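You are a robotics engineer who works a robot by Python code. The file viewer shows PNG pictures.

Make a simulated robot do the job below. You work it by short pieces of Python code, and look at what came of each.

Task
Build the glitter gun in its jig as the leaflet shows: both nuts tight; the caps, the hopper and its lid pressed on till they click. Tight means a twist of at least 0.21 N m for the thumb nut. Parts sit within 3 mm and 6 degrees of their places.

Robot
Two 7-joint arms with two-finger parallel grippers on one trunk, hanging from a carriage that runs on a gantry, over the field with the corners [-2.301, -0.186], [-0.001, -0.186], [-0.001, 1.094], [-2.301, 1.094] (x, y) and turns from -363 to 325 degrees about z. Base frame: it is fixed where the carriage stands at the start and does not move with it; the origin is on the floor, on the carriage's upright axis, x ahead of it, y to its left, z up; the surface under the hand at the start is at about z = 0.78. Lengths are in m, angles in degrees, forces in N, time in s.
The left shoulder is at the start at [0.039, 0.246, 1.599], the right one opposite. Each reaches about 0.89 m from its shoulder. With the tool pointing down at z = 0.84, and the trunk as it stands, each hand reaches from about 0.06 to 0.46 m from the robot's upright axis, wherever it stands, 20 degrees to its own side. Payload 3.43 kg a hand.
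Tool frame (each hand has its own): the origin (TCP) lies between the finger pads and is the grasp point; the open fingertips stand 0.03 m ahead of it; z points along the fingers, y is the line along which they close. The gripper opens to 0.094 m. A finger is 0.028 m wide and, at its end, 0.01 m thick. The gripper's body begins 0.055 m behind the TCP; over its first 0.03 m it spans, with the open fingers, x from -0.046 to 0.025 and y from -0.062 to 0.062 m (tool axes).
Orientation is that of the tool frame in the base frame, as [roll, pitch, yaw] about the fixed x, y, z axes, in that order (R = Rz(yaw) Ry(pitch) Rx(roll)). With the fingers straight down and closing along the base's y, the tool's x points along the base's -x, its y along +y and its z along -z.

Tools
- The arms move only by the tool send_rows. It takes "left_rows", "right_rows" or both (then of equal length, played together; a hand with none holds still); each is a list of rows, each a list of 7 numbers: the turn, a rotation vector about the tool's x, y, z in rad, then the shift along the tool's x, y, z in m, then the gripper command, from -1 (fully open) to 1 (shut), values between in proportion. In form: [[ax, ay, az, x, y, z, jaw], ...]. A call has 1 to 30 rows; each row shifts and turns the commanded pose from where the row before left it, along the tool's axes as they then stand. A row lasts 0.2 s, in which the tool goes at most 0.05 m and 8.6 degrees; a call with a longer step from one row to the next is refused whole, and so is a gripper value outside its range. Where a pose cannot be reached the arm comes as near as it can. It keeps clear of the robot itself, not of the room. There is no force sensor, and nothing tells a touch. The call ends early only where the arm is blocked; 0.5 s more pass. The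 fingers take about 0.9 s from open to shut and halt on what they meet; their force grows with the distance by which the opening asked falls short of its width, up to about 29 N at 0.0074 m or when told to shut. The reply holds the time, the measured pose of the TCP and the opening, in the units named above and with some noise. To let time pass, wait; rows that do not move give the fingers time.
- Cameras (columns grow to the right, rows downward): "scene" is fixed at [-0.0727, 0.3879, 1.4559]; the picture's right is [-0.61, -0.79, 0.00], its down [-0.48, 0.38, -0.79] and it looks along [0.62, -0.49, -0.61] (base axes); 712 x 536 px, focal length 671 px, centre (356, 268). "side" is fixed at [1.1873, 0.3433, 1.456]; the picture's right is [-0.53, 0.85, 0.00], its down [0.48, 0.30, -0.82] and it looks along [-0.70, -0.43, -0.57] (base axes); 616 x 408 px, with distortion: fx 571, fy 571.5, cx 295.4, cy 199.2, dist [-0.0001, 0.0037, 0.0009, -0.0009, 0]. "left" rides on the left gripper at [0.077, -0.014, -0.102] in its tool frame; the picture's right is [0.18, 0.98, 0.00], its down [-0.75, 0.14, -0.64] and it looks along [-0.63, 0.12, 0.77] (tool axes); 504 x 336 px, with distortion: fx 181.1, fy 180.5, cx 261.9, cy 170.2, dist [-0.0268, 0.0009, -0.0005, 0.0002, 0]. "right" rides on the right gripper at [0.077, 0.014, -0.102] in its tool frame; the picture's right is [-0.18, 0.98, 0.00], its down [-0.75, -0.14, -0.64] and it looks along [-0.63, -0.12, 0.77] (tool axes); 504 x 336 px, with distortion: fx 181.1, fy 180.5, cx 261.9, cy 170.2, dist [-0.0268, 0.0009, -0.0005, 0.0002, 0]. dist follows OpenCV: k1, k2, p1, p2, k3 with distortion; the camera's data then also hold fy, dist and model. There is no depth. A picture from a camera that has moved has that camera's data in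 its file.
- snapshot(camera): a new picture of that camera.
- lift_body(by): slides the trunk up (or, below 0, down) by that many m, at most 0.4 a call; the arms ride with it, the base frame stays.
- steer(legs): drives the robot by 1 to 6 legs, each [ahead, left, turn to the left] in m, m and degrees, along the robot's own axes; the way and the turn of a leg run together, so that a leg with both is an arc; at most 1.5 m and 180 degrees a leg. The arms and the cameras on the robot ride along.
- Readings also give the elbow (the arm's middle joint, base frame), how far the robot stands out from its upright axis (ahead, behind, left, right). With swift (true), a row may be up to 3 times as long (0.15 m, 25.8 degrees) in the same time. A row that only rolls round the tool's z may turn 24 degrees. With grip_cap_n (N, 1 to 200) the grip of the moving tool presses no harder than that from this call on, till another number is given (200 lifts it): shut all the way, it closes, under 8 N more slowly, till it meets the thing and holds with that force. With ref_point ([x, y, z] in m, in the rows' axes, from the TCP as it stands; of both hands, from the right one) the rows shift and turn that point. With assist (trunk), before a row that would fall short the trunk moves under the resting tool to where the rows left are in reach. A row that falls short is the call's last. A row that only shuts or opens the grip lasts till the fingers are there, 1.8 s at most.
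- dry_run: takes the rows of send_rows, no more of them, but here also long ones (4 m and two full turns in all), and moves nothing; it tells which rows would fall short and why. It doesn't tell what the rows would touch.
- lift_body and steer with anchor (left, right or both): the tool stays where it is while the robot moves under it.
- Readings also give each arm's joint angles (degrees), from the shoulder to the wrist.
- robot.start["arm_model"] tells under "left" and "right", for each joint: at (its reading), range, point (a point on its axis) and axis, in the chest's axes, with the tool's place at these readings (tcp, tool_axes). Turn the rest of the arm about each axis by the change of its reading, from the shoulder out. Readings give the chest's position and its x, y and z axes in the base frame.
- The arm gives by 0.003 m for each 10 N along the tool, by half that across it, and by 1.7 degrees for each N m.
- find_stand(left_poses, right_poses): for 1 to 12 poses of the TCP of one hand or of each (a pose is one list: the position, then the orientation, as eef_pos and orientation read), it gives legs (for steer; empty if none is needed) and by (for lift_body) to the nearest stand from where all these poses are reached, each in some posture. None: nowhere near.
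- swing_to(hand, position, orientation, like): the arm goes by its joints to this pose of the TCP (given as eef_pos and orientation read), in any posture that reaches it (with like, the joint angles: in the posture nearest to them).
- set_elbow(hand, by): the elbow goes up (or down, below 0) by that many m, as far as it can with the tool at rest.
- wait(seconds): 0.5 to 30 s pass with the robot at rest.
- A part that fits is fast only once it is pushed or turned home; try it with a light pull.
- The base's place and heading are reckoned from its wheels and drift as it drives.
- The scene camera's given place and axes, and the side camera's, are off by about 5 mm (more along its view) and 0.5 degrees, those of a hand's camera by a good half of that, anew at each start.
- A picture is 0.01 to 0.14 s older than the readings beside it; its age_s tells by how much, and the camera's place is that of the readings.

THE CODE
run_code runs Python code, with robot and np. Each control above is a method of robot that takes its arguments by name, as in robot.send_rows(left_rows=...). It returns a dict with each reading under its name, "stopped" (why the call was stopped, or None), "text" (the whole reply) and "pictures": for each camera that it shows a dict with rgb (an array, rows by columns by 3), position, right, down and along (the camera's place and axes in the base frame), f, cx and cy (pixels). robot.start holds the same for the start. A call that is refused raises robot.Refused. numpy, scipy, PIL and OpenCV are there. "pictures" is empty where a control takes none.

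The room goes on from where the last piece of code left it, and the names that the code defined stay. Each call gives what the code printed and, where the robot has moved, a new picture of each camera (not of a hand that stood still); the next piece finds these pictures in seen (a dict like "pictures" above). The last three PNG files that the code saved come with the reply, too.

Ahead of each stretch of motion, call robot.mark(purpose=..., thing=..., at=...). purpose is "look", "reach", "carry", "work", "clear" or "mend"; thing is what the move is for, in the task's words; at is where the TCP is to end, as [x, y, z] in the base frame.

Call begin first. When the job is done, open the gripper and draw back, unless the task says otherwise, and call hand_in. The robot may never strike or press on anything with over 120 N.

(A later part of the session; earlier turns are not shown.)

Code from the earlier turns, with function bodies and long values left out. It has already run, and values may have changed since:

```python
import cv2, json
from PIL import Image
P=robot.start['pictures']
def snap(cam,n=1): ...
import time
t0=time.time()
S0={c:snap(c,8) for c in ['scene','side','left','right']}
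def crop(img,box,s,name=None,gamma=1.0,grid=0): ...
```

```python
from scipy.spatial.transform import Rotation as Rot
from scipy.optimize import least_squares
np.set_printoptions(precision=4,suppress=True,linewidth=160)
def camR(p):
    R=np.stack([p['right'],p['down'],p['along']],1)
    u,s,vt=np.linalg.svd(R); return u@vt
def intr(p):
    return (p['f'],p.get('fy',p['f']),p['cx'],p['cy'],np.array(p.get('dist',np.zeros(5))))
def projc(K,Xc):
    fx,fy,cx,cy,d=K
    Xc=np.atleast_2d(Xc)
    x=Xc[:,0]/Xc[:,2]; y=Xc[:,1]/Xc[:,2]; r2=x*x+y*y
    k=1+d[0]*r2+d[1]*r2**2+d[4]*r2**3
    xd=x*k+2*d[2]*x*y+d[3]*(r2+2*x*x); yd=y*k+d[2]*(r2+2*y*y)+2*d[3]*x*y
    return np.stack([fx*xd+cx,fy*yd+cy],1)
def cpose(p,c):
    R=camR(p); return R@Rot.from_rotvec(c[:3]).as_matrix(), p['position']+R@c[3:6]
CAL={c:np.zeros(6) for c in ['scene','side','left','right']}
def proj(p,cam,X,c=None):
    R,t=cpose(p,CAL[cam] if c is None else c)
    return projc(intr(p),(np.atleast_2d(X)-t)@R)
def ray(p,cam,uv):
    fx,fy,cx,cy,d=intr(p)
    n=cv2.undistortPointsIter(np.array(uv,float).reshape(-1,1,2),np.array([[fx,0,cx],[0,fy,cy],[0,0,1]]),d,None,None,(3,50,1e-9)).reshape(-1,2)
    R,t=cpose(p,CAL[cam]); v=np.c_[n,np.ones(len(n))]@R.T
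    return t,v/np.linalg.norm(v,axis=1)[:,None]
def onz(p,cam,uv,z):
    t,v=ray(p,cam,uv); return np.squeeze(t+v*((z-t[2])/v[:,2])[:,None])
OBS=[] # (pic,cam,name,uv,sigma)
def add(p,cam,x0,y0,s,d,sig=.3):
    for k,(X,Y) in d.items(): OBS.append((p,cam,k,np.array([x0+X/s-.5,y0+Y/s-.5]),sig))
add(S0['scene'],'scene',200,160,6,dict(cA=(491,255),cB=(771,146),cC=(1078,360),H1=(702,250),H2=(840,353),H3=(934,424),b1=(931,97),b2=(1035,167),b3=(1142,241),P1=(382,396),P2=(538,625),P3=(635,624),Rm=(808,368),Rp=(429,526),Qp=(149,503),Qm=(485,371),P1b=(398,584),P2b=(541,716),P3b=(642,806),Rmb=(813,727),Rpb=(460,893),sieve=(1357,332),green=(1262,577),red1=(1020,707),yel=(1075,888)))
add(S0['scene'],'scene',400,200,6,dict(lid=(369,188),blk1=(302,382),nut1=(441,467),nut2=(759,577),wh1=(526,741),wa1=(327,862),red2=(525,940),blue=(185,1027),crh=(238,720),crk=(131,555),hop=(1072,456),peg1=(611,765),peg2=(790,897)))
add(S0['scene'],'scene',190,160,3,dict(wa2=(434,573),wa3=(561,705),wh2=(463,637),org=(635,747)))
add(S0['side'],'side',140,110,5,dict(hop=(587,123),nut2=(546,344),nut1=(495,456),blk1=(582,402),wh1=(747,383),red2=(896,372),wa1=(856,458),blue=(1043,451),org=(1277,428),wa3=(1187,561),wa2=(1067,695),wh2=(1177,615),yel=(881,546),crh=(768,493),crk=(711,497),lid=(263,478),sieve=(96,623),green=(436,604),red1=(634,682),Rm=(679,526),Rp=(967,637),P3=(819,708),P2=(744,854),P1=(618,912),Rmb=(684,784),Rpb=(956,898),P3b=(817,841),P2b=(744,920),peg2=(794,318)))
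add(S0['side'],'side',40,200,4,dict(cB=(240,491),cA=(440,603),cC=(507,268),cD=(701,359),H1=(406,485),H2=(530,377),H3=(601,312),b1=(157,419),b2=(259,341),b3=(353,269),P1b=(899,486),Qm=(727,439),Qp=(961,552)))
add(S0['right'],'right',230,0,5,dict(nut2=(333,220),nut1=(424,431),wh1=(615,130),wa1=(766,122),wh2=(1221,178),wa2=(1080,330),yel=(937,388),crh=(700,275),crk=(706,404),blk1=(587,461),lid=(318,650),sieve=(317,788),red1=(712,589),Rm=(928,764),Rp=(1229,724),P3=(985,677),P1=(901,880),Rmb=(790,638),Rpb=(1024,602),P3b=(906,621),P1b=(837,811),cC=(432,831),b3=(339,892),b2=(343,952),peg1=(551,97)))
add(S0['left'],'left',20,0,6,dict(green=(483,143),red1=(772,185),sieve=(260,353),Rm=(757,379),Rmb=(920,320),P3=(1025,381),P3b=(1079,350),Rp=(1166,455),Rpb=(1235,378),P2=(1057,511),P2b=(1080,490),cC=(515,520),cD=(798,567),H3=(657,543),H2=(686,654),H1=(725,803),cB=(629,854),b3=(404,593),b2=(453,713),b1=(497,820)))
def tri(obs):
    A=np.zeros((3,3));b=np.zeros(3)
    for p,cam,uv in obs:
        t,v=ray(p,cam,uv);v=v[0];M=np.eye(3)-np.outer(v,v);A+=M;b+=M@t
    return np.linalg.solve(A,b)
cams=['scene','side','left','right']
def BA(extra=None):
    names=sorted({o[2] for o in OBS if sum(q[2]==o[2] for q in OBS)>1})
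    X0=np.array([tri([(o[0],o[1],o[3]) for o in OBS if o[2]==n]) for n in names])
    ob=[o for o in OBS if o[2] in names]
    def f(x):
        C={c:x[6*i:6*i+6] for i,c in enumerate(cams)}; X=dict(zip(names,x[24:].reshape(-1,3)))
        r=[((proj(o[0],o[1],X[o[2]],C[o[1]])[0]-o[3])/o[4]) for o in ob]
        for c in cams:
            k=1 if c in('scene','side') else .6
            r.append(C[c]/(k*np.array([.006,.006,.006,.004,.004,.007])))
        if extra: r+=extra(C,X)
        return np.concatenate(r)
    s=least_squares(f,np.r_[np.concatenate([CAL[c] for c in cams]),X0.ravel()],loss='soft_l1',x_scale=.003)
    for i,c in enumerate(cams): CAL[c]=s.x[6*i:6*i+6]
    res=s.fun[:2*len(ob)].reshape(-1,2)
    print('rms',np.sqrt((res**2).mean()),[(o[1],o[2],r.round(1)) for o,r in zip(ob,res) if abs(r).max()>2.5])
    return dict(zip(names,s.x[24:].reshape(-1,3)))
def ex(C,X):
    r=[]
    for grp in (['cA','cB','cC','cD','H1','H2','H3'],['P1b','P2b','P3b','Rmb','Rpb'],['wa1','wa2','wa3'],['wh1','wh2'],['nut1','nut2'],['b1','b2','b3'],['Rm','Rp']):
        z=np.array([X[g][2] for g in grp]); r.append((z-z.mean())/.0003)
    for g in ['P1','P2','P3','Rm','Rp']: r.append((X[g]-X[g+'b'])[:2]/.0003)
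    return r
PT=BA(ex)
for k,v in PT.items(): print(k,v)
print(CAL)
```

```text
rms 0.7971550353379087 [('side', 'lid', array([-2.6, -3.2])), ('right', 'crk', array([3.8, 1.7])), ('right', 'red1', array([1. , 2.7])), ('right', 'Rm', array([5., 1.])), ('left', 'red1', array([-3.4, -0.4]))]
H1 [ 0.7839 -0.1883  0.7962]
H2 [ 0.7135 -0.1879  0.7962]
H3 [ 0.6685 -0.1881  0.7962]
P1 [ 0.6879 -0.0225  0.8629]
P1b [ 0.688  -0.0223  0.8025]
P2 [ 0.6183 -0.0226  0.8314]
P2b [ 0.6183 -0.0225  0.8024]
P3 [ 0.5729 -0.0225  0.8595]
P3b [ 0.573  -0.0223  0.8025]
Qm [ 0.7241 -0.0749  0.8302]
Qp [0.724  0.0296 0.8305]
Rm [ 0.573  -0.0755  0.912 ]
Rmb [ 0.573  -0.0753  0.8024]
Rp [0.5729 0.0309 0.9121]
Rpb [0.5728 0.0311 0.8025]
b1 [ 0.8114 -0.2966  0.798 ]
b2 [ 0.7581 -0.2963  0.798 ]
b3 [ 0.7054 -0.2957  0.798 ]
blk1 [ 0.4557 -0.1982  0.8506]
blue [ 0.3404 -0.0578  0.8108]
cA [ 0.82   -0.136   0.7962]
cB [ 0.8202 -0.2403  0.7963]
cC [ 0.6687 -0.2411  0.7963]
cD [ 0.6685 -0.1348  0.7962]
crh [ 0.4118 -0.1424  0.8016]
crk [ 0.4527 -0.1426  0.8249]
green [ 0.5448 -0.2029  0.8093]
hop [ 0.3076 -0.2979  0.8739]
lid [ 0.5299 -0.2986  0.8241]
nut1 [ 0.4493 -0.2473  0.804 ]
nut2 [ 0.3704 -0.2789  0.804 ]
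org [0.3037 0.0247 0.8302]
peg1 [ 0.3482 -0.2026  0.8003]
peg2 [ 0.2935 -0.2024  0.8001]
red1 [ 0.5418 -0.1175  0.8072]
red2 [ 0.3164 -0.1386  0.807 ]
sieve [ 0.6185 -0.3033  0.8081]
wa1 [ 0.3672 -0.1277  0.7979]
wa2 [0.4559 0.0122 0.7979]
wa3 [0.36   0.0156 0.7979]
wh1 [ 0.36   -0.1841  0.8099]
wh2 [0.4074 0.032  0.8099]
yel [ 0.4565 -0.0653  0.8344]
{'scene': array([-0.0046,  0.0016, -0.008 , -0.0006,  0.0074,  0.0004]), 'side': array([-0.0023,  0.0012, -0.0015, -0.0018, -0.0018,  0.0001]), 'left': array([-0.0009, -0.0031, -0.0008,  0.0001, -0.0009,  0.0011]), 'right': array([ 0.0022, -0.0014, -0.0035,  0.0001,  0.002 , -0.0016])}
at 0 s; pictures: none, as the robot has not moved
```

```python
ps=np.array([robot.snapshot(camera='right')['pictures']['right']['position'] for i in range(5)]); print(ps)
print('blk2',onz(S0['scene'],'scene',(400+1371/6-.5,200+563/6-.5),.838))
for nm,uv,z in [('rib',(718,297),.811),('rib2',(853,258),.811),('cc1',(424,257),.7962),('cc2',(788,113),.7962),('cc3',(1241,432),.7962),('cc4',(861,606),.7962),('br1',(845,103),.798),('br2',(962,55),.798),('br3',(1237,239),.798),('br4',(1117,291),.798)]:
    print(nm,onz(S0['scene'],'scene',(200+uv[0]/6-.5,160+uv[1]/6-.5),z))
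AM=robot.start['arm_model']
def fk(q,hand='right'):
    m=AM[hand]; R=np.eye(3); t=np.zeros(3); pts=[]
    for i in range(7):
        a=np.array(m['axis'][i]);a/=np.linalg.norm(a); p=np.array(m['point'][i])
        pts.append(R@p+t)
        Ri=Rot.from_rotvec(a*np.radians(q[i]-m['at'][i])).as_matrix()
        t=R@(p-Ri@p)+t; R=R@Ri
    return R@np.array(m['tcp'])+t, R@np.array(m['tool_axes']).T, np.array(pts)
def Rdown(yaw): # yaw 0: closing along base y, camera on -x side; +90: camera on -y side
    return Rot.from_euler('z',yaw,degrees=True).as_matrix()@np.diag([-1.,1,-1])
def ik(p,R,stand,q0=None,hand='right'):
    x,y,h,z=stand; Rc=Rot.from_euler('z',h,degrees=True).as_matrix()
    pc=Rc.T@(np.array(p)-[x,y,z]); Rr=Rc.T@R
    rg=np.array(AM[hand]['range']); q0=np.array(AM[hand]['at'] if q0 is None else q0,float)
    def f(q):
        t,Rq,_=fk(q,hand)
        return np.r_[(t-pc)*1000,Rot.from_matrix(Rq@Rr.T).as_rotvec()*300,(q-q0)*.003]
    s=least_squares(f,np.clip(q0,rg[:,0]+3,rg[:,1]-3),bounds=(rg[:,0]+2,rg[:,1]-2))
    return s.x,np.linalg.norm(s.fun[:6])
T=dict(P1=(.688,-.0225,.833),Rp=(.573,.031,.86),cov=(.745,-.188,.828),br=(.758,-.296,.823),org=(.304,.025,.84),blk2=(.26,-.34,.84),hop=(.308,-.298,.87),lidon=(.573,-.0225,1.03))
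for st in [(0,-.186,30,1.35),(0,-.186,45,1.35),(0,-.1,45,1.35),(0,-.1,60,1.35),(0,0,45,1.35),(0,0,60,1.38),(0,0,45,1.3)]:
    print(st)
    for k,p in T.items():
        q,e=ik(p,Rdown(90),st); print('  ',k,q.round(0),round(e,1))
```

```text
[[ 0.3289 -0.3323  1.1946]
 [ 0.3289 -0.3323  1.1946]
 [ 0.3289 -0.3323  1.1946]
 [ 0.3289 -0.3323  1.1946]
 [ 0.3289 -0.3323  1.1946]]
blk2 [ 0.2627 -0.3638  0.838 ]
rib [ 0.7404 -0.1639  0.811 ]
rib2 [ 0.7337 -0.2078  0.811 ]
cc1 [ 0.8307 -0.1188  0.7962]
cc2 [ 0.8336 -0.2563  0.7962]
cc3 [ 0.6126 -0.2547  0.7962]
cc4 [ 0.6125 -0.1199  0.7962]
br1 [ 0.8253 -0.2727  0.798 ]
br2 [ 0.8271 -0.3214  0.798 ]
br3 [ 0.6887 -0.3193  0.798 ]
br4 [ 0.6883 -0.2717  0.798 ]
(0, -0.186, 30, 1.35)
   P1 [ 57.  -3.  -2.  10.  -0. -66. -56.] 13.2
   Rp [ 36.  -8. -11.  52. -11. -88. -35.] 0.0
   cov [ 52.  10.   6.  17.  -6. -70. -66.] 0.0
   br [ 44.  18.  13.  27. -14. -74. -69.] 0.0
   org [  4.  -5. -37.  91. -11. -97. -12.] 0.0
   blk2 [-49. -11.  14. 132. -29. -82. -49.] 0.0
   hop [-38.  -9.   9. 133. -19. -94. -53.] 0.0
   lidon [  32.   -6.   -9.   83.   -0. -113.  -49.] 19.4
(0, -0.186, 45, 1.35)
   P1 [ 34.   9.  10.  48. -14. -84. -44.] 0.0
   Rp [ 22.   0.   4.  73. -14. -95. -35.] 0.0
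   cov [ 28.  18.  27.  52. -22. -84. -55.] 0.0
   br [ 23.  24.  37.  52. -27. -84. -62.] 0.0
   org [ -4.   0. -26. 102.  -9. -98. -10.] 0.0
   blk2 [-55. -21.  31. 134. -50. -71. -30.] 0.0
   hop [-49. -21.  18. 138.   0. -86. -72.] 0.0
   lidon [  20.    2.    5.   99.   -0. -113.  -50.] 44.8
(0, -0.1, 45, 1.35)
   P1 [ 24.  10.  21.  63. -20. -89. -48.] 0.0
   Rp [ 13.   0.  13.  86. -17. -99. -41.] 0.0
   cov [ 22.  20.  37.  57. -27. -86. -60.] 0.0
   br [ 20.  28.  46.  50. -30. -83. -67.] 0.0
   org [-17.   5. -19. 114. -11. -97. -14.] 0.0
   blk2 [-64.  -5.  37. 131. -61. -55. -11.] 0.0
   hop [ -41.  -21.   23.  136.   71.  -91. -147.] 0.0
   lidon [  10.    2.   14.  111.   -0. -113.  -59.] 56.7
(0, -0.1, 60, 1.35)
   P1 [ 13.  10.  43.  77. -21. -93. -53.] 0.0
   Rp [   3.   -1.   32.   98.  -14. -101.  -48.] 0.0
   cov [ 10.  20.  62.  67. -30. -90. -65.] 0.0
   br [  6.  28.  73.  58. -35. -86. -70.] 0.0
   org [-29.   4.  -8. 123.  -8. -94. -14.] 0.0
   blk2 [ -47.  -21.   36.  129.   82. -103. -154.] 75.8
   hop [ -45.  -21.   33.  135.   82. -100. -150.] 32.3
   lidon [  -0.   -0.   34.  123.   -0. -113.  -64.] 63.1
(0, 0, 45, 1.35)
   P1 [ 17.  11.  34.  72. -25. -92. -55.] 0.0
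   Rp [   5.   -2.   26.   97.  -19. -101.  -52.] 0.0
   cov [ 18.  25.  48.  56. -31. -86. -66.] 0.0
   br [ 17.  36.  53.  42. -32. -79. -75.] 0.0
   org [-33.   4.  -7. 125. -13. -92. -23.] 0.0
   blk2 [-64.  -8.  53. 122. -69. -43. -21.] 0.0
   hop [ -33.  -21.   48.  129.   75. -102. -170.] 7.4
   lidon [   2.    1.   27.  120.   -0. -113.  -72.] 62.2
(0, 0, 60, 1.38)
   P1 [  7.  11.  55.  77. -27. -90. -59.] 0.0
   Rp [ -2.  -5.  46. 102. -18. -97. -58.] 0.0
   cov [  4.  27.  71.  57. -36. -82. -67.] 0.0
   br [ -1.  39.  77.  37. -33. -72. -78.] 0.0
   org [-45.  -1.   4. 126. -10. -81. -23.] 0.0
   blk2 [-64. -21.  61. 110. -61. -36. -33.] 6.2
   hop [ -36.  -21.   58.  121.   82. -108. -170.] 52.9
   lidon [  -4.   -5.   49.  126.   -0. -113.  -79.] 44.3
(0, 0, 45, 1.3)
   P1 [  18.    8.   36.   80.  -22. -100.  -59.] 0.0
   Rp [   6.   -2.   26.  104.  -16. -109.  -56.] 0.0
   cov [ 19.  22.  52.  66. -30. -96. -70.] 0.0
   br [ 18.  32.  59.  53. -34. -90. -76.] 0.0
   org [ -34.    2.   -6.  133.  -13. -100.  -26.] 0.0
   blk2 [ -41.  -21.   51.  132.   75. -108. -170.] 30.6
   hop [ -39.  -21.   48.  138.   68. -107. -161.] 0.0
   lidon [   2.    1.   27.  124.   -0. -113.  -72.] 94.5
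at 0 s; pictures: none, as the robot has not moved
```

```python
print('leaflet top corner',tri([(S0['scene'],'scene',(385+1385/5-.5,20+423/5-.5)),(S0['side'],'side',(745/5-.5,40+42/5-.5)),(S0['right'],'right',(79,131))]))
print('leaflet bottom',onz(S0['side'],'side',(1080/5-.5,40+685/5-.5),.782),onz(S0['side'],'side',(300/5-.5,40+1248/5-.5),.782))
T=dict(P1=((.688,-.0225,.833),0),P1b=((.688,-.0225,.86),90),P3=((.573,-.0225,.86),90),Rp=((.573,.031,.86),90),Rp0=((.573,.031,.92),0),Rph=((.573,.031,1.0),45),cov=((.737,-.188,.828),90),br=((.758,-.296,.823),0),org=((.304,.025,.84),45),wa=((.36,-.13,.823),0),blk2=((.263,-.364,.85),0),hop=((.308,-.298,.87),0),sv=((.618,-.303,.828),0),lidon=((.573,-.0225,1.04),45))
rg=np.array(AM['right']['range'])
for st in [(0,0,45,1.42),(0,-.08,45,1.42),(0,-.08,45,1.38),(0,-.08,55,1.42),(0,-.08,55,1.46),(0,-.05,60,1.44),(0,-.12,50,1.42)]:
    print(st)
    for k,(p,yw) in T.items():
        q,e=ik(p,Rdown(yw),st,[0,10,20,80,0,-80,yw*-1+50]); print('  ',k,q.round(0),round(e,1),'margin',np.minimum(q-rg[:,0],rg[:,1]-q).min().round())
```

```text
leaflet top corner [ 0.374  -0.5174  1.0436]
leaflet bottom [ 0.377  -0.3647  0.782 ] [ 0.7949 -0.3678  0.782 ]
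(0, 0, 45, 1.42)
   P1 [ 17.  13.  28.  58. -17. -80.  31.] 0.0 margin 35.0
   P1b [ 17.  12.  30.  65. -17. -85. -60.] 0.0 margin 30.0
   P3 [  0.   0.  30.  90. -15. -90. -60.] 0.0 margin 23.0
   Rp [  3.   1.  22.  86. -12. -90. -55.] 0.0 margin 24.0
   Rp0 [  3.  -0.  23.  96. -10. -99.  32.] 0.0 margin 16.0
   Rph [   6.   -0.   22.  106.   -6. -112.  -16.] 0.0 margin 3.0
   cov [ 18.  27.  41.  42. -23. -73. -70.] 0.0 margin 40.0
   br [ 30.  41.  49.  10.  -0. -59. -15.] 1.9 margin 8.0
   org [-31.   7. -12. 113.   1. -81.  13.] 0.0 margin 30.0
   wa [-34. -15.  32. 113. -26. -75.  36.] 0.0 margin 8.0
   blk2 [-63.  -3.  46. 109. -54. -39.  59.] 0.0 margin 3.0
   hop [-58.   1.  44. 117. -63. -48.  75.] 0.0 margin 8.0
   sv [ -0.  14.  66.  70. -38. -81.  16.] 0.0 margin 34.0
   lidon [   2.    1.   27.  114.   -0. -113.  -27.] 23.0 margin 2.0
(0, -0.08, 45, 1.42)
   P1 [ 25.  12.  19.  50. -12. -77.  34.] 0.0 margin 35.0
   P1b [ 23.  11.  20.  57. -12. -82. -56.] 0.0 margin 33.0
   P3 [  5.   2.  18.  84. -11. -89. -52.] 0.0 margin 25.0
   Rp [ 10.   2.  11.  78.  -8. -88. -48.] 0.0 margin 25.0
   Rp0 [ 10.   1.  12.  88.  -8. -98.  40.] 0.0 margin 17.0
   Rph [  12.    0.   13.   98.   -6. -110.   -7.] 0.0 margin 5.0
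   cov [ 22.  23.  34.  43. -19. -73. -66.] 0.0 margin 41.0
   br [ 25.  33.  39.  27. -18. -66.  12.] 0.0 margin 25.0
   org [-19.   8. -22. 105.   4. -85.  19.] 0.0 margin 30.0
   wa [-33.  -5.  12. 111. -12. -78.  43.] 0.0 margin 18.0
   blk2 [-61.  -6.  38. 117. -50. -49.  61.] 0.0 margin 5.0
   hop [-50.  -6.  40. 121. -65. -61.  75.] 0.0 margin 16.0
   sv [  1.   9.  57.  76. -31. -83.  19.] 0.0 margin 32.0
   lidon [   8.    2.   16.  108.   -0. -113.  -16.] 19.2 margin 2.0
(0, -0.08, 45, 1.38)
   P1 [ 23.  11.  21.  60. -13. -85.  34.] 0.0 margin 30.0
   P1b [ 22.  10.  22.  65. -13. -90. -56.] 0.0 margin 25.0
   P3 [  5.   1.  19.  91. -10. -96. -54.] 0.0 margin 19.0
   Rp [ 10.   1.  12.  85.  -8. -95. -49.] 0.0 margin 20.0
   Rp0 [  11.    1.   13.   93.   -7. -104.   39.] 0.0 margin 11.0
   Rph [  13.    2.   10.  102.   -0. -113.  -10.] 13.9 margin 2.0
   cov [ 20.  20.  38.  55. -21. -82. -66.] 0.0 margin 33.0
   br [ 20.  30.  45.  42. -24. -76.  17.] 0.0 margin 39.0
   org [-19.   8. -22. 112.   1. -91.  22.] 0.0 margin 24.0
   wa [-34.  -8.  14. 119. -11. -83.  40.] 0.0 margin 15.0
   blk2 [-64.  -6.  41. 124. -59. -49.  71.] 0.0 margin 2.0
   hop [-34. -21.  30. 128.  82. -92. -73.] 9.1 margin 2.0
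   sv [  3.   5.  60.  84. -27. -90.  11.] 0.0 margin 25.0
   lidon [   8.    2.   16.  111.   -0. -113.  -16.] 45.4 margin 2.0
(0, -0.08, 55, 1.42)
   P1 [ 15.  13.  34.  61. -15. -81.  34.] 0.0 margin 34.0
   P1b [ 14.  12.  35.  67. -14. -86. -58.] 0.0 margin 29.0
   P3 [ -1.  -1.  32.  91. -11. -90. -56.] 0.0 margin 22.0
   Rp [  3.   1.  24.  86.  -9. -90. -51.] 0.0 margin 24.0
   Rp0 [  3.   0.  25.  96.  -6. -99.  37.] 0.0 margin 16.0
   Rph [   6.    1.   24.  106.   -3. -112.  -11.] 0.0 margin 3.0
   cov [ 11.  23.  51.  52. -24. -76. -66.] 0.0 margin 39.0
   br [ 10.  35.  57.  35. -25. -69.  16.] 0.0 margin 33.0
   org [-26.   6. -14. 110.   7. -83.  19.] 0.0 margin 29.0
   wa [-37. -14.  25. 114. -16. -74.  42.] 0.0 margin 9.0
   blk2 [-64. -16.  45. 115. -49. -43.  57.] 0.0 margin 2.0
   hop [-60.  -8.  40. 122. -55. -52.  75.] 0.0 margin 6.0
   sv [ -2.   7.  73.  78. -34. -83.  16.] 0.0 margin 30.0
   lidon [   1.    1.   30.  115.   -0. -113.  -20.] 23.4 margin 2.0
(0, -0.08, 55, 1.46)
   P1 [ 17.  16.  31.  50. -14. -72.  35.] 0.0 margin 39.0
   P1b [ 15.  14.  33.  58. -15. -78. -56.] 0.0 margin 37.0
   P3 [ -1.   1.  31.  83. -13. -83. -53.] 0.0 margin 24.0
   Rp [  4.   3.  23.  79.  -9. -83. -49.] 0.0 margin 26.0
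   Rp0 [  3.   1.  25.  90.  -8. -93.  38.] 0.0 margin 22.0
   Rph [   4.    1.   25.  101.   -5. -105.  -10.] 0.0 margin 10.0
   cov [ 14.  27.  45.  39. -21. -67. -66.] 0.0 margin 37.0
   br [ 22.  41.  58.  10.  -0. -55. -11.] 1.3 margin 8.0
   org [-25.   4. -13. 103.   9. -77.  15.] 0.0 margin 27.0
   wa [-36. -10.  22. 106. -14. -68.  45.] 0.0 margin 13.0
   blk2 [-63. -11.  38. 107. -39. -40.  54.] 0.0 margin 3.0
   hop [-55. -12.  41. 114. -47. -53.  61.] 0.0 margin 11.0
   sv [ -6.  12.  67.  68. -38. -73.  25.] 0.0 margin 35.0
   lidon [   2.   -0.   31.  111.   -3. -112.  -18.] 0.0 margin 3.0
(0, -0.05, 60, 1.44)
   P1 [  9.  14.  44.  63. -18. -78.  32.] 0.0 margin 37.0
   P1b [  9.  12.  46.  69. -17. -83. -60.] 0.0 margin 32.0
   P3 [ -4.  -3.  43.  92. -14. -87. -59.] 0.0 margin 20.0
   Rp [ -2.  -0.  35.  89. -11. -87. -54.] 0.0 margin 23.0
   Rp0 [ -1.  -2.  36.  99.  -7. -97.  32.] 0.0 margin 18.0
   Rph [   0.   -1.   35.  110.   -2. -109.  -17.] 0.0 margin 6.0
   cov [  5.  27.  60.  48. -27. -72. -67.] 0.0 margin 43.0
   br [  6.  41.  66.  22. -20. -61.   6.] 0.0 margin 20.0
   org [-34.   2.  -6. 111.   7. -77.  14.] 0.0 margin 25.0
   wa [-38. -19.  36. 111. -26. -68.  45.] 0.0 margin 4.0
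   blk2 [-64. -18.  49. 106. -47. -36.  52.] 0.0 margin 2.0
   hop [-63. -12.  43. 115. -50. -44.  68.] 0.0 margin 3.0
   sv [ -8.  11.  81.  70. -43. -76.  22.] 0.0 margin 34.0
   lidon [  -2.   -2.   41.  118.   -0. -113.  -26.] 11.6 margin 2.0
(0, -0.12, 50, 1.42)
   P1 [ 24.  13.  21.  51. -11. -77.  36.] 0.0 margin 36.0
   P1b [ 22.  12.  23.  58. -11. -83. -54.] 0.0 margin 32.0
   P3 [  5.   2.  19.  84.  -9. -89. -50.] 0.0 margin 25.0
   Rp [ 11.   3.  13.  77.  -7. -88. -46.] 0.0 margin 26.0
   Rp0 [ 10.   2.  14.  87.  -6. -98.  42.] 0.0 margin 17.0
   Rph [  13.    1.   14.   97.   -5. -110.   -4.] 0.0 margin 5.0
   cov [ 19.  22.  38.  48. -19. -75. -64.] 0.0 margin 40.0
   br [ 18.  31.  45.  36. -22. -69.  18.] 0.0 margin 34.0
   org [-16.   6. -22. 103.   6. -86.  22.] 0.0 margin 29.0
   wa [-33.  -5.  10. 111.  -8. -78.  47.] 0.0 margin 18.0
   blk2 [-63. -10.  34. 119. -43. -50.  61.] 0.0 margin 3.0
   hop [-46. -19.  44. 123. -60. -66.  64.] 0.0 margin 4.0
   sv [ -0.   6.  60.  79. -29. -84.  19.] 0.0 margin 29.0
   lidon [   8.    2.   18.  108.   -0. -113.  -13.] 19.0 margin 2.0
at 0 s; pictures: none, as the robot has not moved
```

```python
robot.mark(purpose='reach',thing='first washer',at=[0.456,0.012,0.823])
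r=robot.steer(legs=[[-0.034,-0.075,45]])
print(r['text'])
```

```text
t: 2.6
left_eef_pos: [0.3166, 0.4006, 1.1332]
left_orientation: [180.0, 0.1, -134.6]
left_gripper_width: 0.0939
left_joint angles: [26.7, -6.6, -13.5, 69.1, 2.6, -96.6, 12.4]
left_elbow: [0.0049, 0.2135, 1.3134]
right_eef_pos: [0.5281, -0.0326, 1.0935]
right_orientation: [-179.9, 0.0, -134.6]
right_gripper_width: 0.0942
right_joint angles: [-2.0, -0.4, 15.0, 100.9, 0.5, -98.9, -15.5]
right_elbow: [0.2136, -0.2178, 1.2583]
trunk travel left (down, up): [-0.752, 0.029]
robot x, y, heading: [-0.0026, -0.0816, 45.3]
stands out: [0.615, 0.094, 0.31, 0.408]
chest position: [-0.005, -0.0811, 1.5988]
chest axes: [[0.7017, 0.7125, 0.0001], [-0.7125, 0.7017, 0.0], [-0.0001, 0.0, 1.0]]
at 3 s; pictures: scene, right, left, side
```

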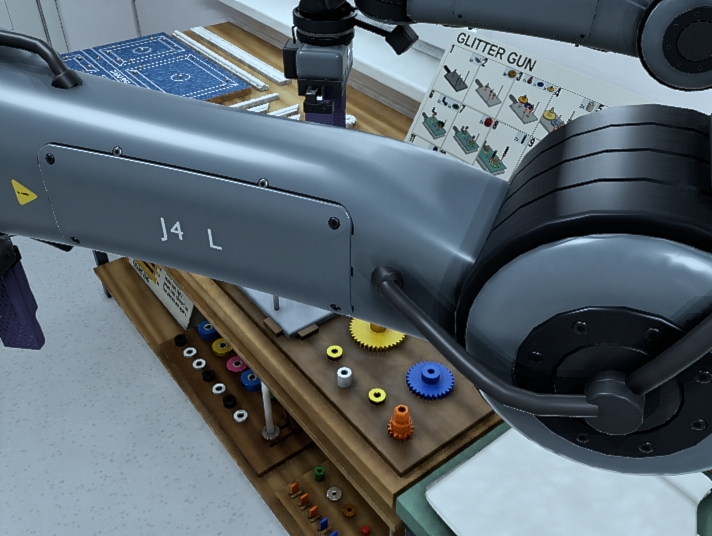

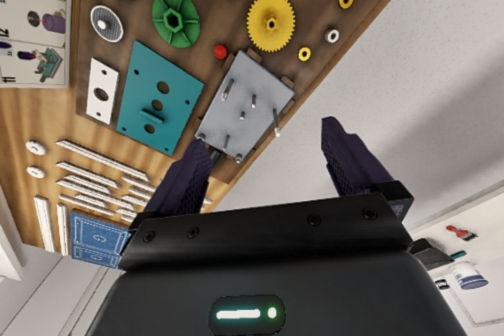

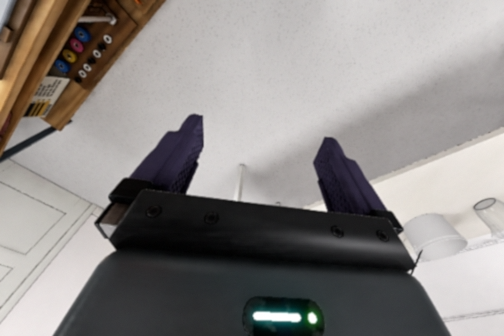

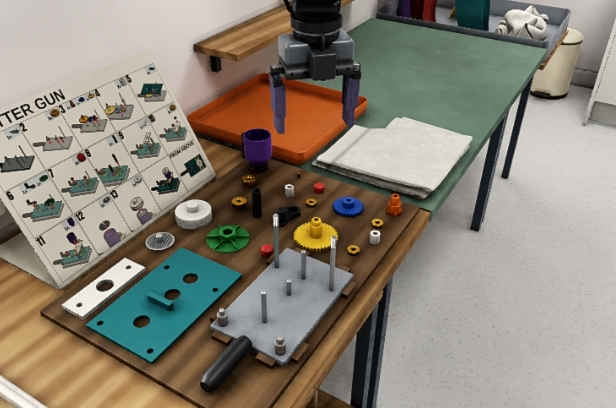

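```python
V1=snap('right',6); V1s=snap('side',6)
def meas(r,h='right'):
    return np.array(r[h+'_eef_pos']),Rot.from_euler('xyz',r[h+'_orientation'],degrees=True).as_matrix()
CMD={'right':[np.array([0.5281,-0.0326,1.0935]),Rdown(45.4),-1.],'left':[np.array([0.3166,0.4006,1.1332]),Rdown(45.4),-1.]}
def jaw(w): return float(np.clip(1-2*w/0.094,-1,1))
def mkrows(poses,h='right'):
    p,R,_=CMD[h]; rows=[]
    for (p2,R2,j) in poses:
        rows.append([*map(float,Rot.from_matrix(R.T@R2).as_rotvec()),*map(float,R.T@(p2-p)),float(j)]); p,R=p2,R2
    return rows
def path(wps,R2=None,j=None,h='right',v=0.04,w=7.5,n=None,rad=0.03,turn=(0,1),jspan=(0,1),ease=True):
    """smooth path through waypoints (corners rounded), turning and setting the jaw on the way"""
    p0,R0,j0=CMD[h]; R2=R0 if R2 is None else R2; j=j0 if j is None else j
    W=[p0]+[np.array(x,float) for x in wps]; pts=[W[0]]
    for i in range(1,len(W)-1):
        a,b,c=W[i-1],W[i],W[i+1]; la,lc=np.linalg.norm(b-a),np.linalg.norm(c-b)
        if la<1e-6 or lc<1e-6: continue
        s=b+(a-b)/la*min(rad,la/2); e=b+(c-b)/lc*min(rad,lc/2)
        pts+=[(1-t)**2*s+2*t*(1-t)*b+t*t*e for t in np.linspace(0,1,9)]
    pts=np.array(pts+[W[-1]]); L=np.r_[0,np.cumsum(np.linalg.norm(np.diff(pts,axis=0),axis=1))]
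    rv=Rot.from_matrix(R0.T@R2).as_rotvec(); ang=np.degrees(np.linalg.norm(rv))
    k=1.3 if ease else 1
    if n is None: n=int(max(1,np.ceil(k*L[-1]/v),np.ceil(k*ang/w/(turn[1]-turn[0]))))
    out=[]
    for i in range(1,n+1):
        t=i/n; u=(.4*t+.6*(3*t*t-2*t**3)) if ease else t
        p=np.array([np.interp(u*L[-1],L,pts[:,a]) for a in range(3)]) if L[-1]>0 else p0
        f=np.clip((u-turn[0])/(turn[1]-turn[0]),0,1); g=np.clip((u-jspan[0])/(jspan[1]-jspan[0]),0,1)
        out.append((p,R0@Rot.from_rotvec(rv*f).as_matrix(),j0+(j-j0)*g))
    return out
def yawof(R): return np.degrees(np.arctan2(-R[1,0],-R[0,0]))
def report(r,h='right'):
    p,R=meas(r,h); c=CMD[h]
    print('t',r['t'],'pos',p,'err mm',((p-c[0])*1000).round(1),'rot err',np.degrees(Rot.from_matrix(R@c[1].T).as_rotvec()).round(2),'yaw %.1f'%yawof(R),'w',r[h+'_gripper_width'],'q',r[h+'_joint angles'],'chest',r['chest position'][2],'STOP '+str(r['stopped']) if r['stopped'] else '')
LAST=[None]
def run(poses,h='right',quiet=False,**kw):
    for i in range(0,len(poses),30):
        ch=poses[i:i+30]
        r=robot.send_rows(**{h+'_rows':mkrows(ch,h)},**kw); CMD[h]=list(ch[-1]); LAST[0]=r
        if not quiet or r['stopped']: report(r,h)
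        if r['stopped']: print(r['text']); raise RuntimeError('stopped')
    return r
def dry(poses,h='right'):
    print(robot.dry_run(**{h+'_rows':mkrows(poses[:30],h)})['text'])
pl=path([(-0.075,0.39,1.05)],Rdown(70),h='left',n=13)
pr=path([(0.456,0.012,1.07)],Rdown(0),j=jaw(.04),n=13)
dry(pl,'left');dry(pr)
im=crop(V1['rgbf'],(70,0,360,180),5,None,.8,10)
for k,v in PT.items():
    u=(proj(V1,'right',v)[0]-[70,0]+.5)*5
    cv2.circle(im,tuple(int(a) for a in u),2,(255,0,255),-1)
Image.fromarray(im).save('a.png')
```

```text
every row is in reach
every row is in reach
at 3 s; pictures: scene, side, a.png
```

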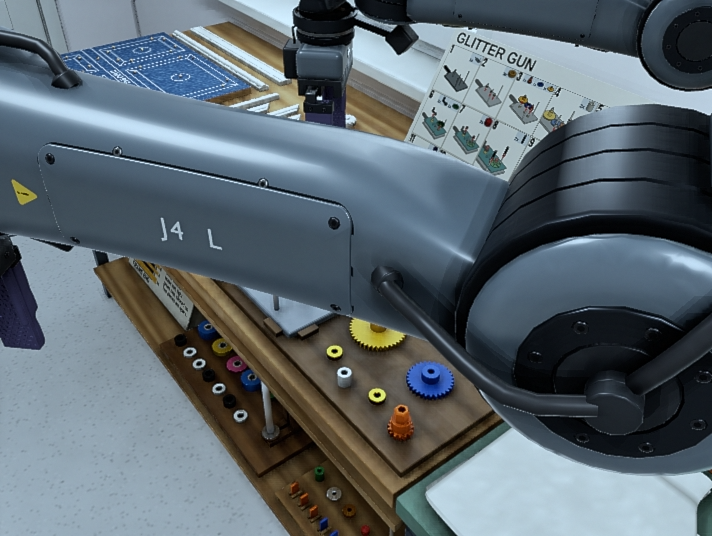

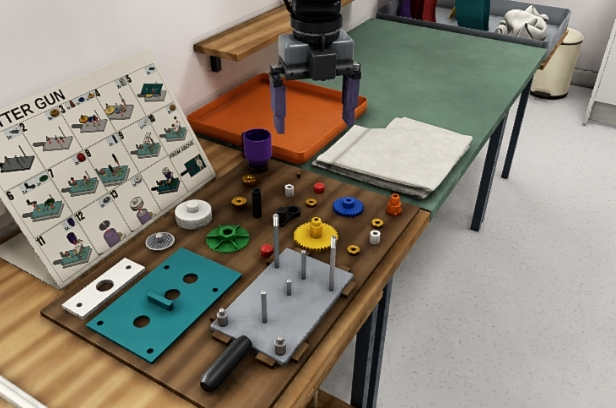

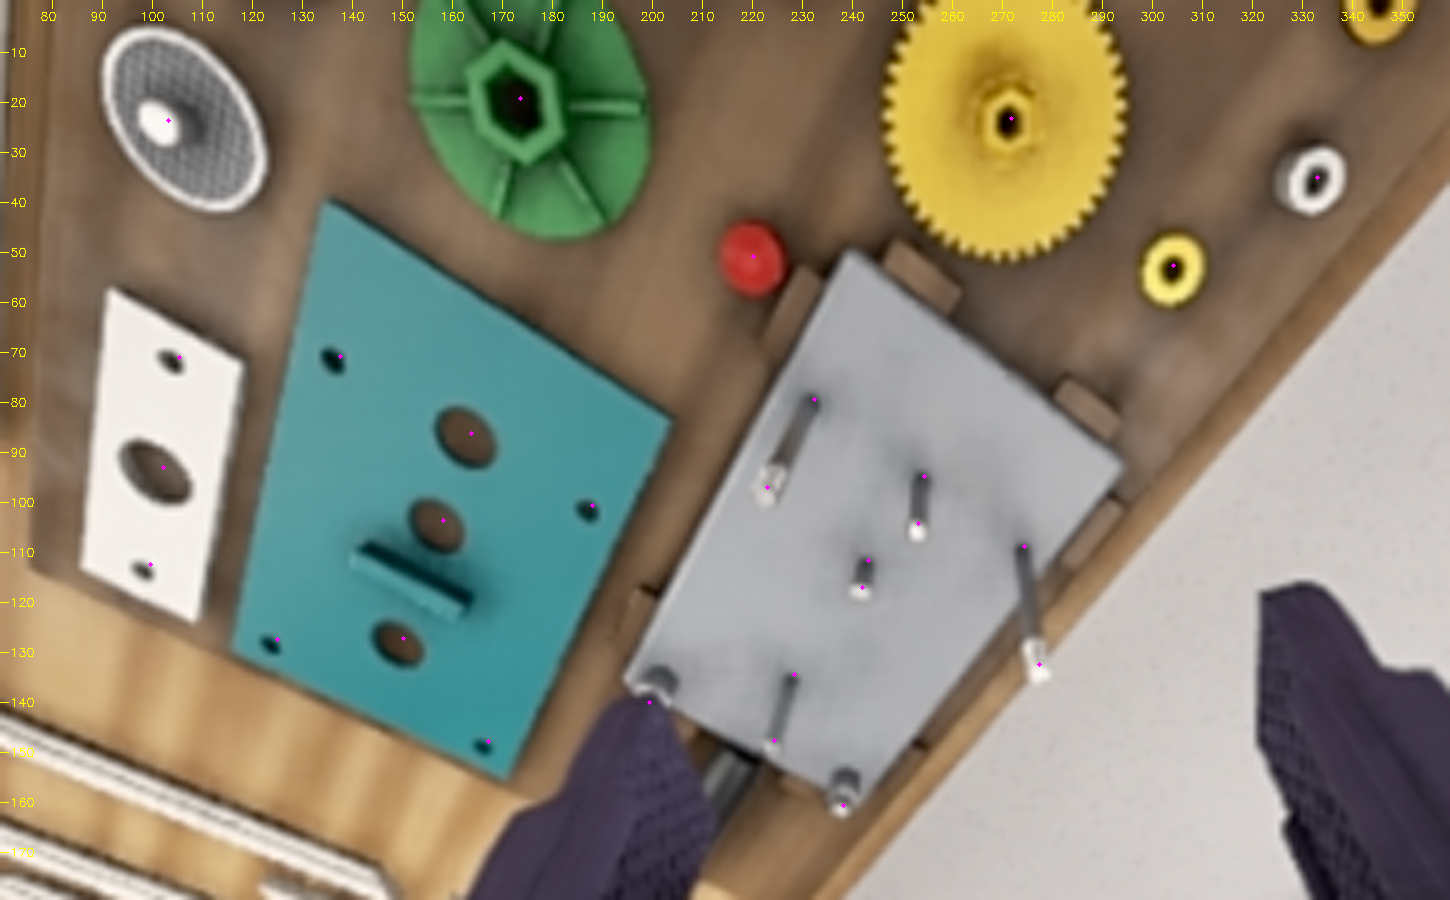

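```python
robot.mark(purpose='reach',thing='first washer',at=[0.456,0.012,0.823])
r=robot.send_rows(left_rows=mkrows(pl,'left'),right_rows=mkrows(pr))
CMD['left']=list(pl[-1]);CMD['right']=list(pr[-1])
report(r);report(r,'left');print(r['text'])
V2=snap('right',6); V2s=snap('side',4); V2c=snap('scene',4)
```

```text
t 6.1 pos [0.4553 0.0123 1.0704] err mm [-0.7  0.3  0.4] rot err [-0.1 -0.1 -0.1] yaw -0.1 w 0.045 q [-6.8, 2.9, -4.3, 102.1, 22.7, -95.6, 27.6] chest 1.5988 
t 6.1 pos [-0.0757  0.3916  1.0508] err mm [-0.7  1.6  0.8] rot err [ 0.06 -0.13  0.1 ] yaw 70.1 w 0.0939 q [-16.9, -8.8, 26.5, 109.5, 3.7, -90.5, -7.0] chest 1.5988 
t: 6.1
left_eef_pos: [-0.0757, 0.3916, 1.0508]
left_orientation: [-179.9, 0.1, -109.9]
left_gripper_width: 0.0939
left_joint angles: [-16.9, -8.8, 26.5, 109.5, 3.7, -90.5, -7.0]
left_elbow: [-0.1755, 0.0437, 1.2714]
right_eef_pos: [0.4553, 0.0123, 1.0704]
right_orientation: [-179.9, 0.1, 179.9]
right_gripper_width: 0.045
right_joint angles: [-6.8, 2.9, -4.3, 102.1, 22.7, -95.6, 27.6]
right_elbow: [0.2043, -0.2416, 1.257]
left joints allow a turn about the tool's z of: [230.0, -230.0]
right joints allow a turn about the tool's z of: [180.0, -270.0]
trunk travel left (down, up): [-0.752, 0.029]
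robot x, y, heading: [-0.0025, -0.0817, 45.4]
stands out: [0.441, 0.102, 0.444, 0.314]
chest position: [-0.005, -0.0813, 1.5988]
chest axes: [[0.7014, 0.7128, 0.0], [-0.7128, 0.7014, 0.0], [0.0, 0.0, 1.0]]
at 6 s; pictures: scene, right, left, side
```

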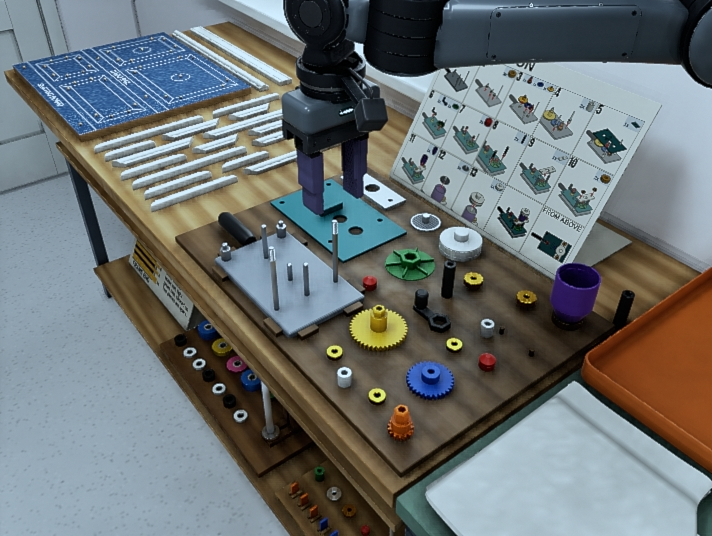

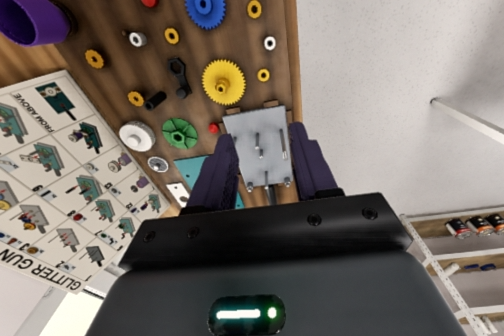

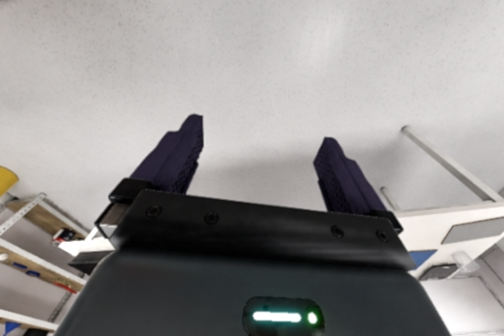

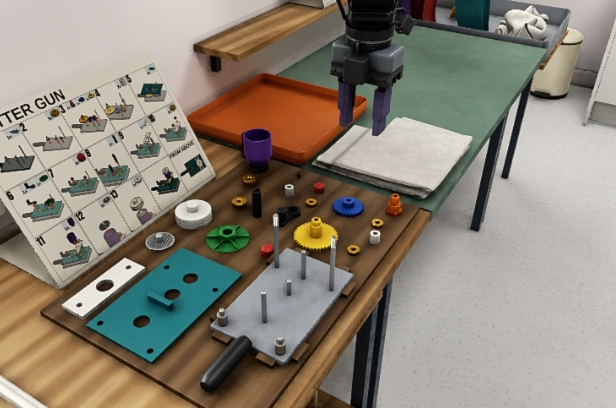

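```python
r=robot.lift_body(by=-0.18)
CMD['right'][0]=CMD['right'][0]+[0,0,-.18];CMD['left'][0]=CMD['left'][0]+[0,0,-.18]
report(r)
V3=snap('right',6); V3s=snap('side',6); V3c=snap('scene',10)
o=np.array([0.374,-0.5174,1.0436]); ex_=np.array([1,-.007,0]); ey_=np.array([0.377,-0.3647,0.782])-o; ey_/=np.linalg.norm(ey_)
def rect(p,cam,u0,u1,v0,v1,res,name):
    U,V=np.meshgrid(np.arange(u1,u0,-res),np.arange(v0,v1,res))
    X=o+U.reshape(-1,1)*ex_+V.reshape(-1,1)*ey_
    uv=proj(p,cam,X).astype(np.float32).reshape(*U.shape,2)
    im=cv2.remap(p['rgbf'],uv[...,0],uv[...,1],cv2.INTER_CUBIC)
    im=np.clip(im*1.2,0,255).astype(np.uint8); Image.fromarray(im).save(name)
rect(V2c,'scene',0,.43,0,.31,.00027,'a.png')
rect(V2,'right',0,.43,0,.31,.00027,'b.png')
crop(V3['rgbf'],(120,0,400,210),5,'c.png',.8,10);
```

```text
t 8.9 pos [0.4567 0.0115 0.8899] err mm [ 0.7 -0.5 -0.1] rot err [-0.1 -0.1 -0. ] yaw 0.0 w 0.0403 q [-6.9, 2.6, -3.6, 102.2, 20.3, -95.6, 29.1] chest 1.419
at 9 s; pictures: scene, right, left, side, a.png, b.png, c.png
```

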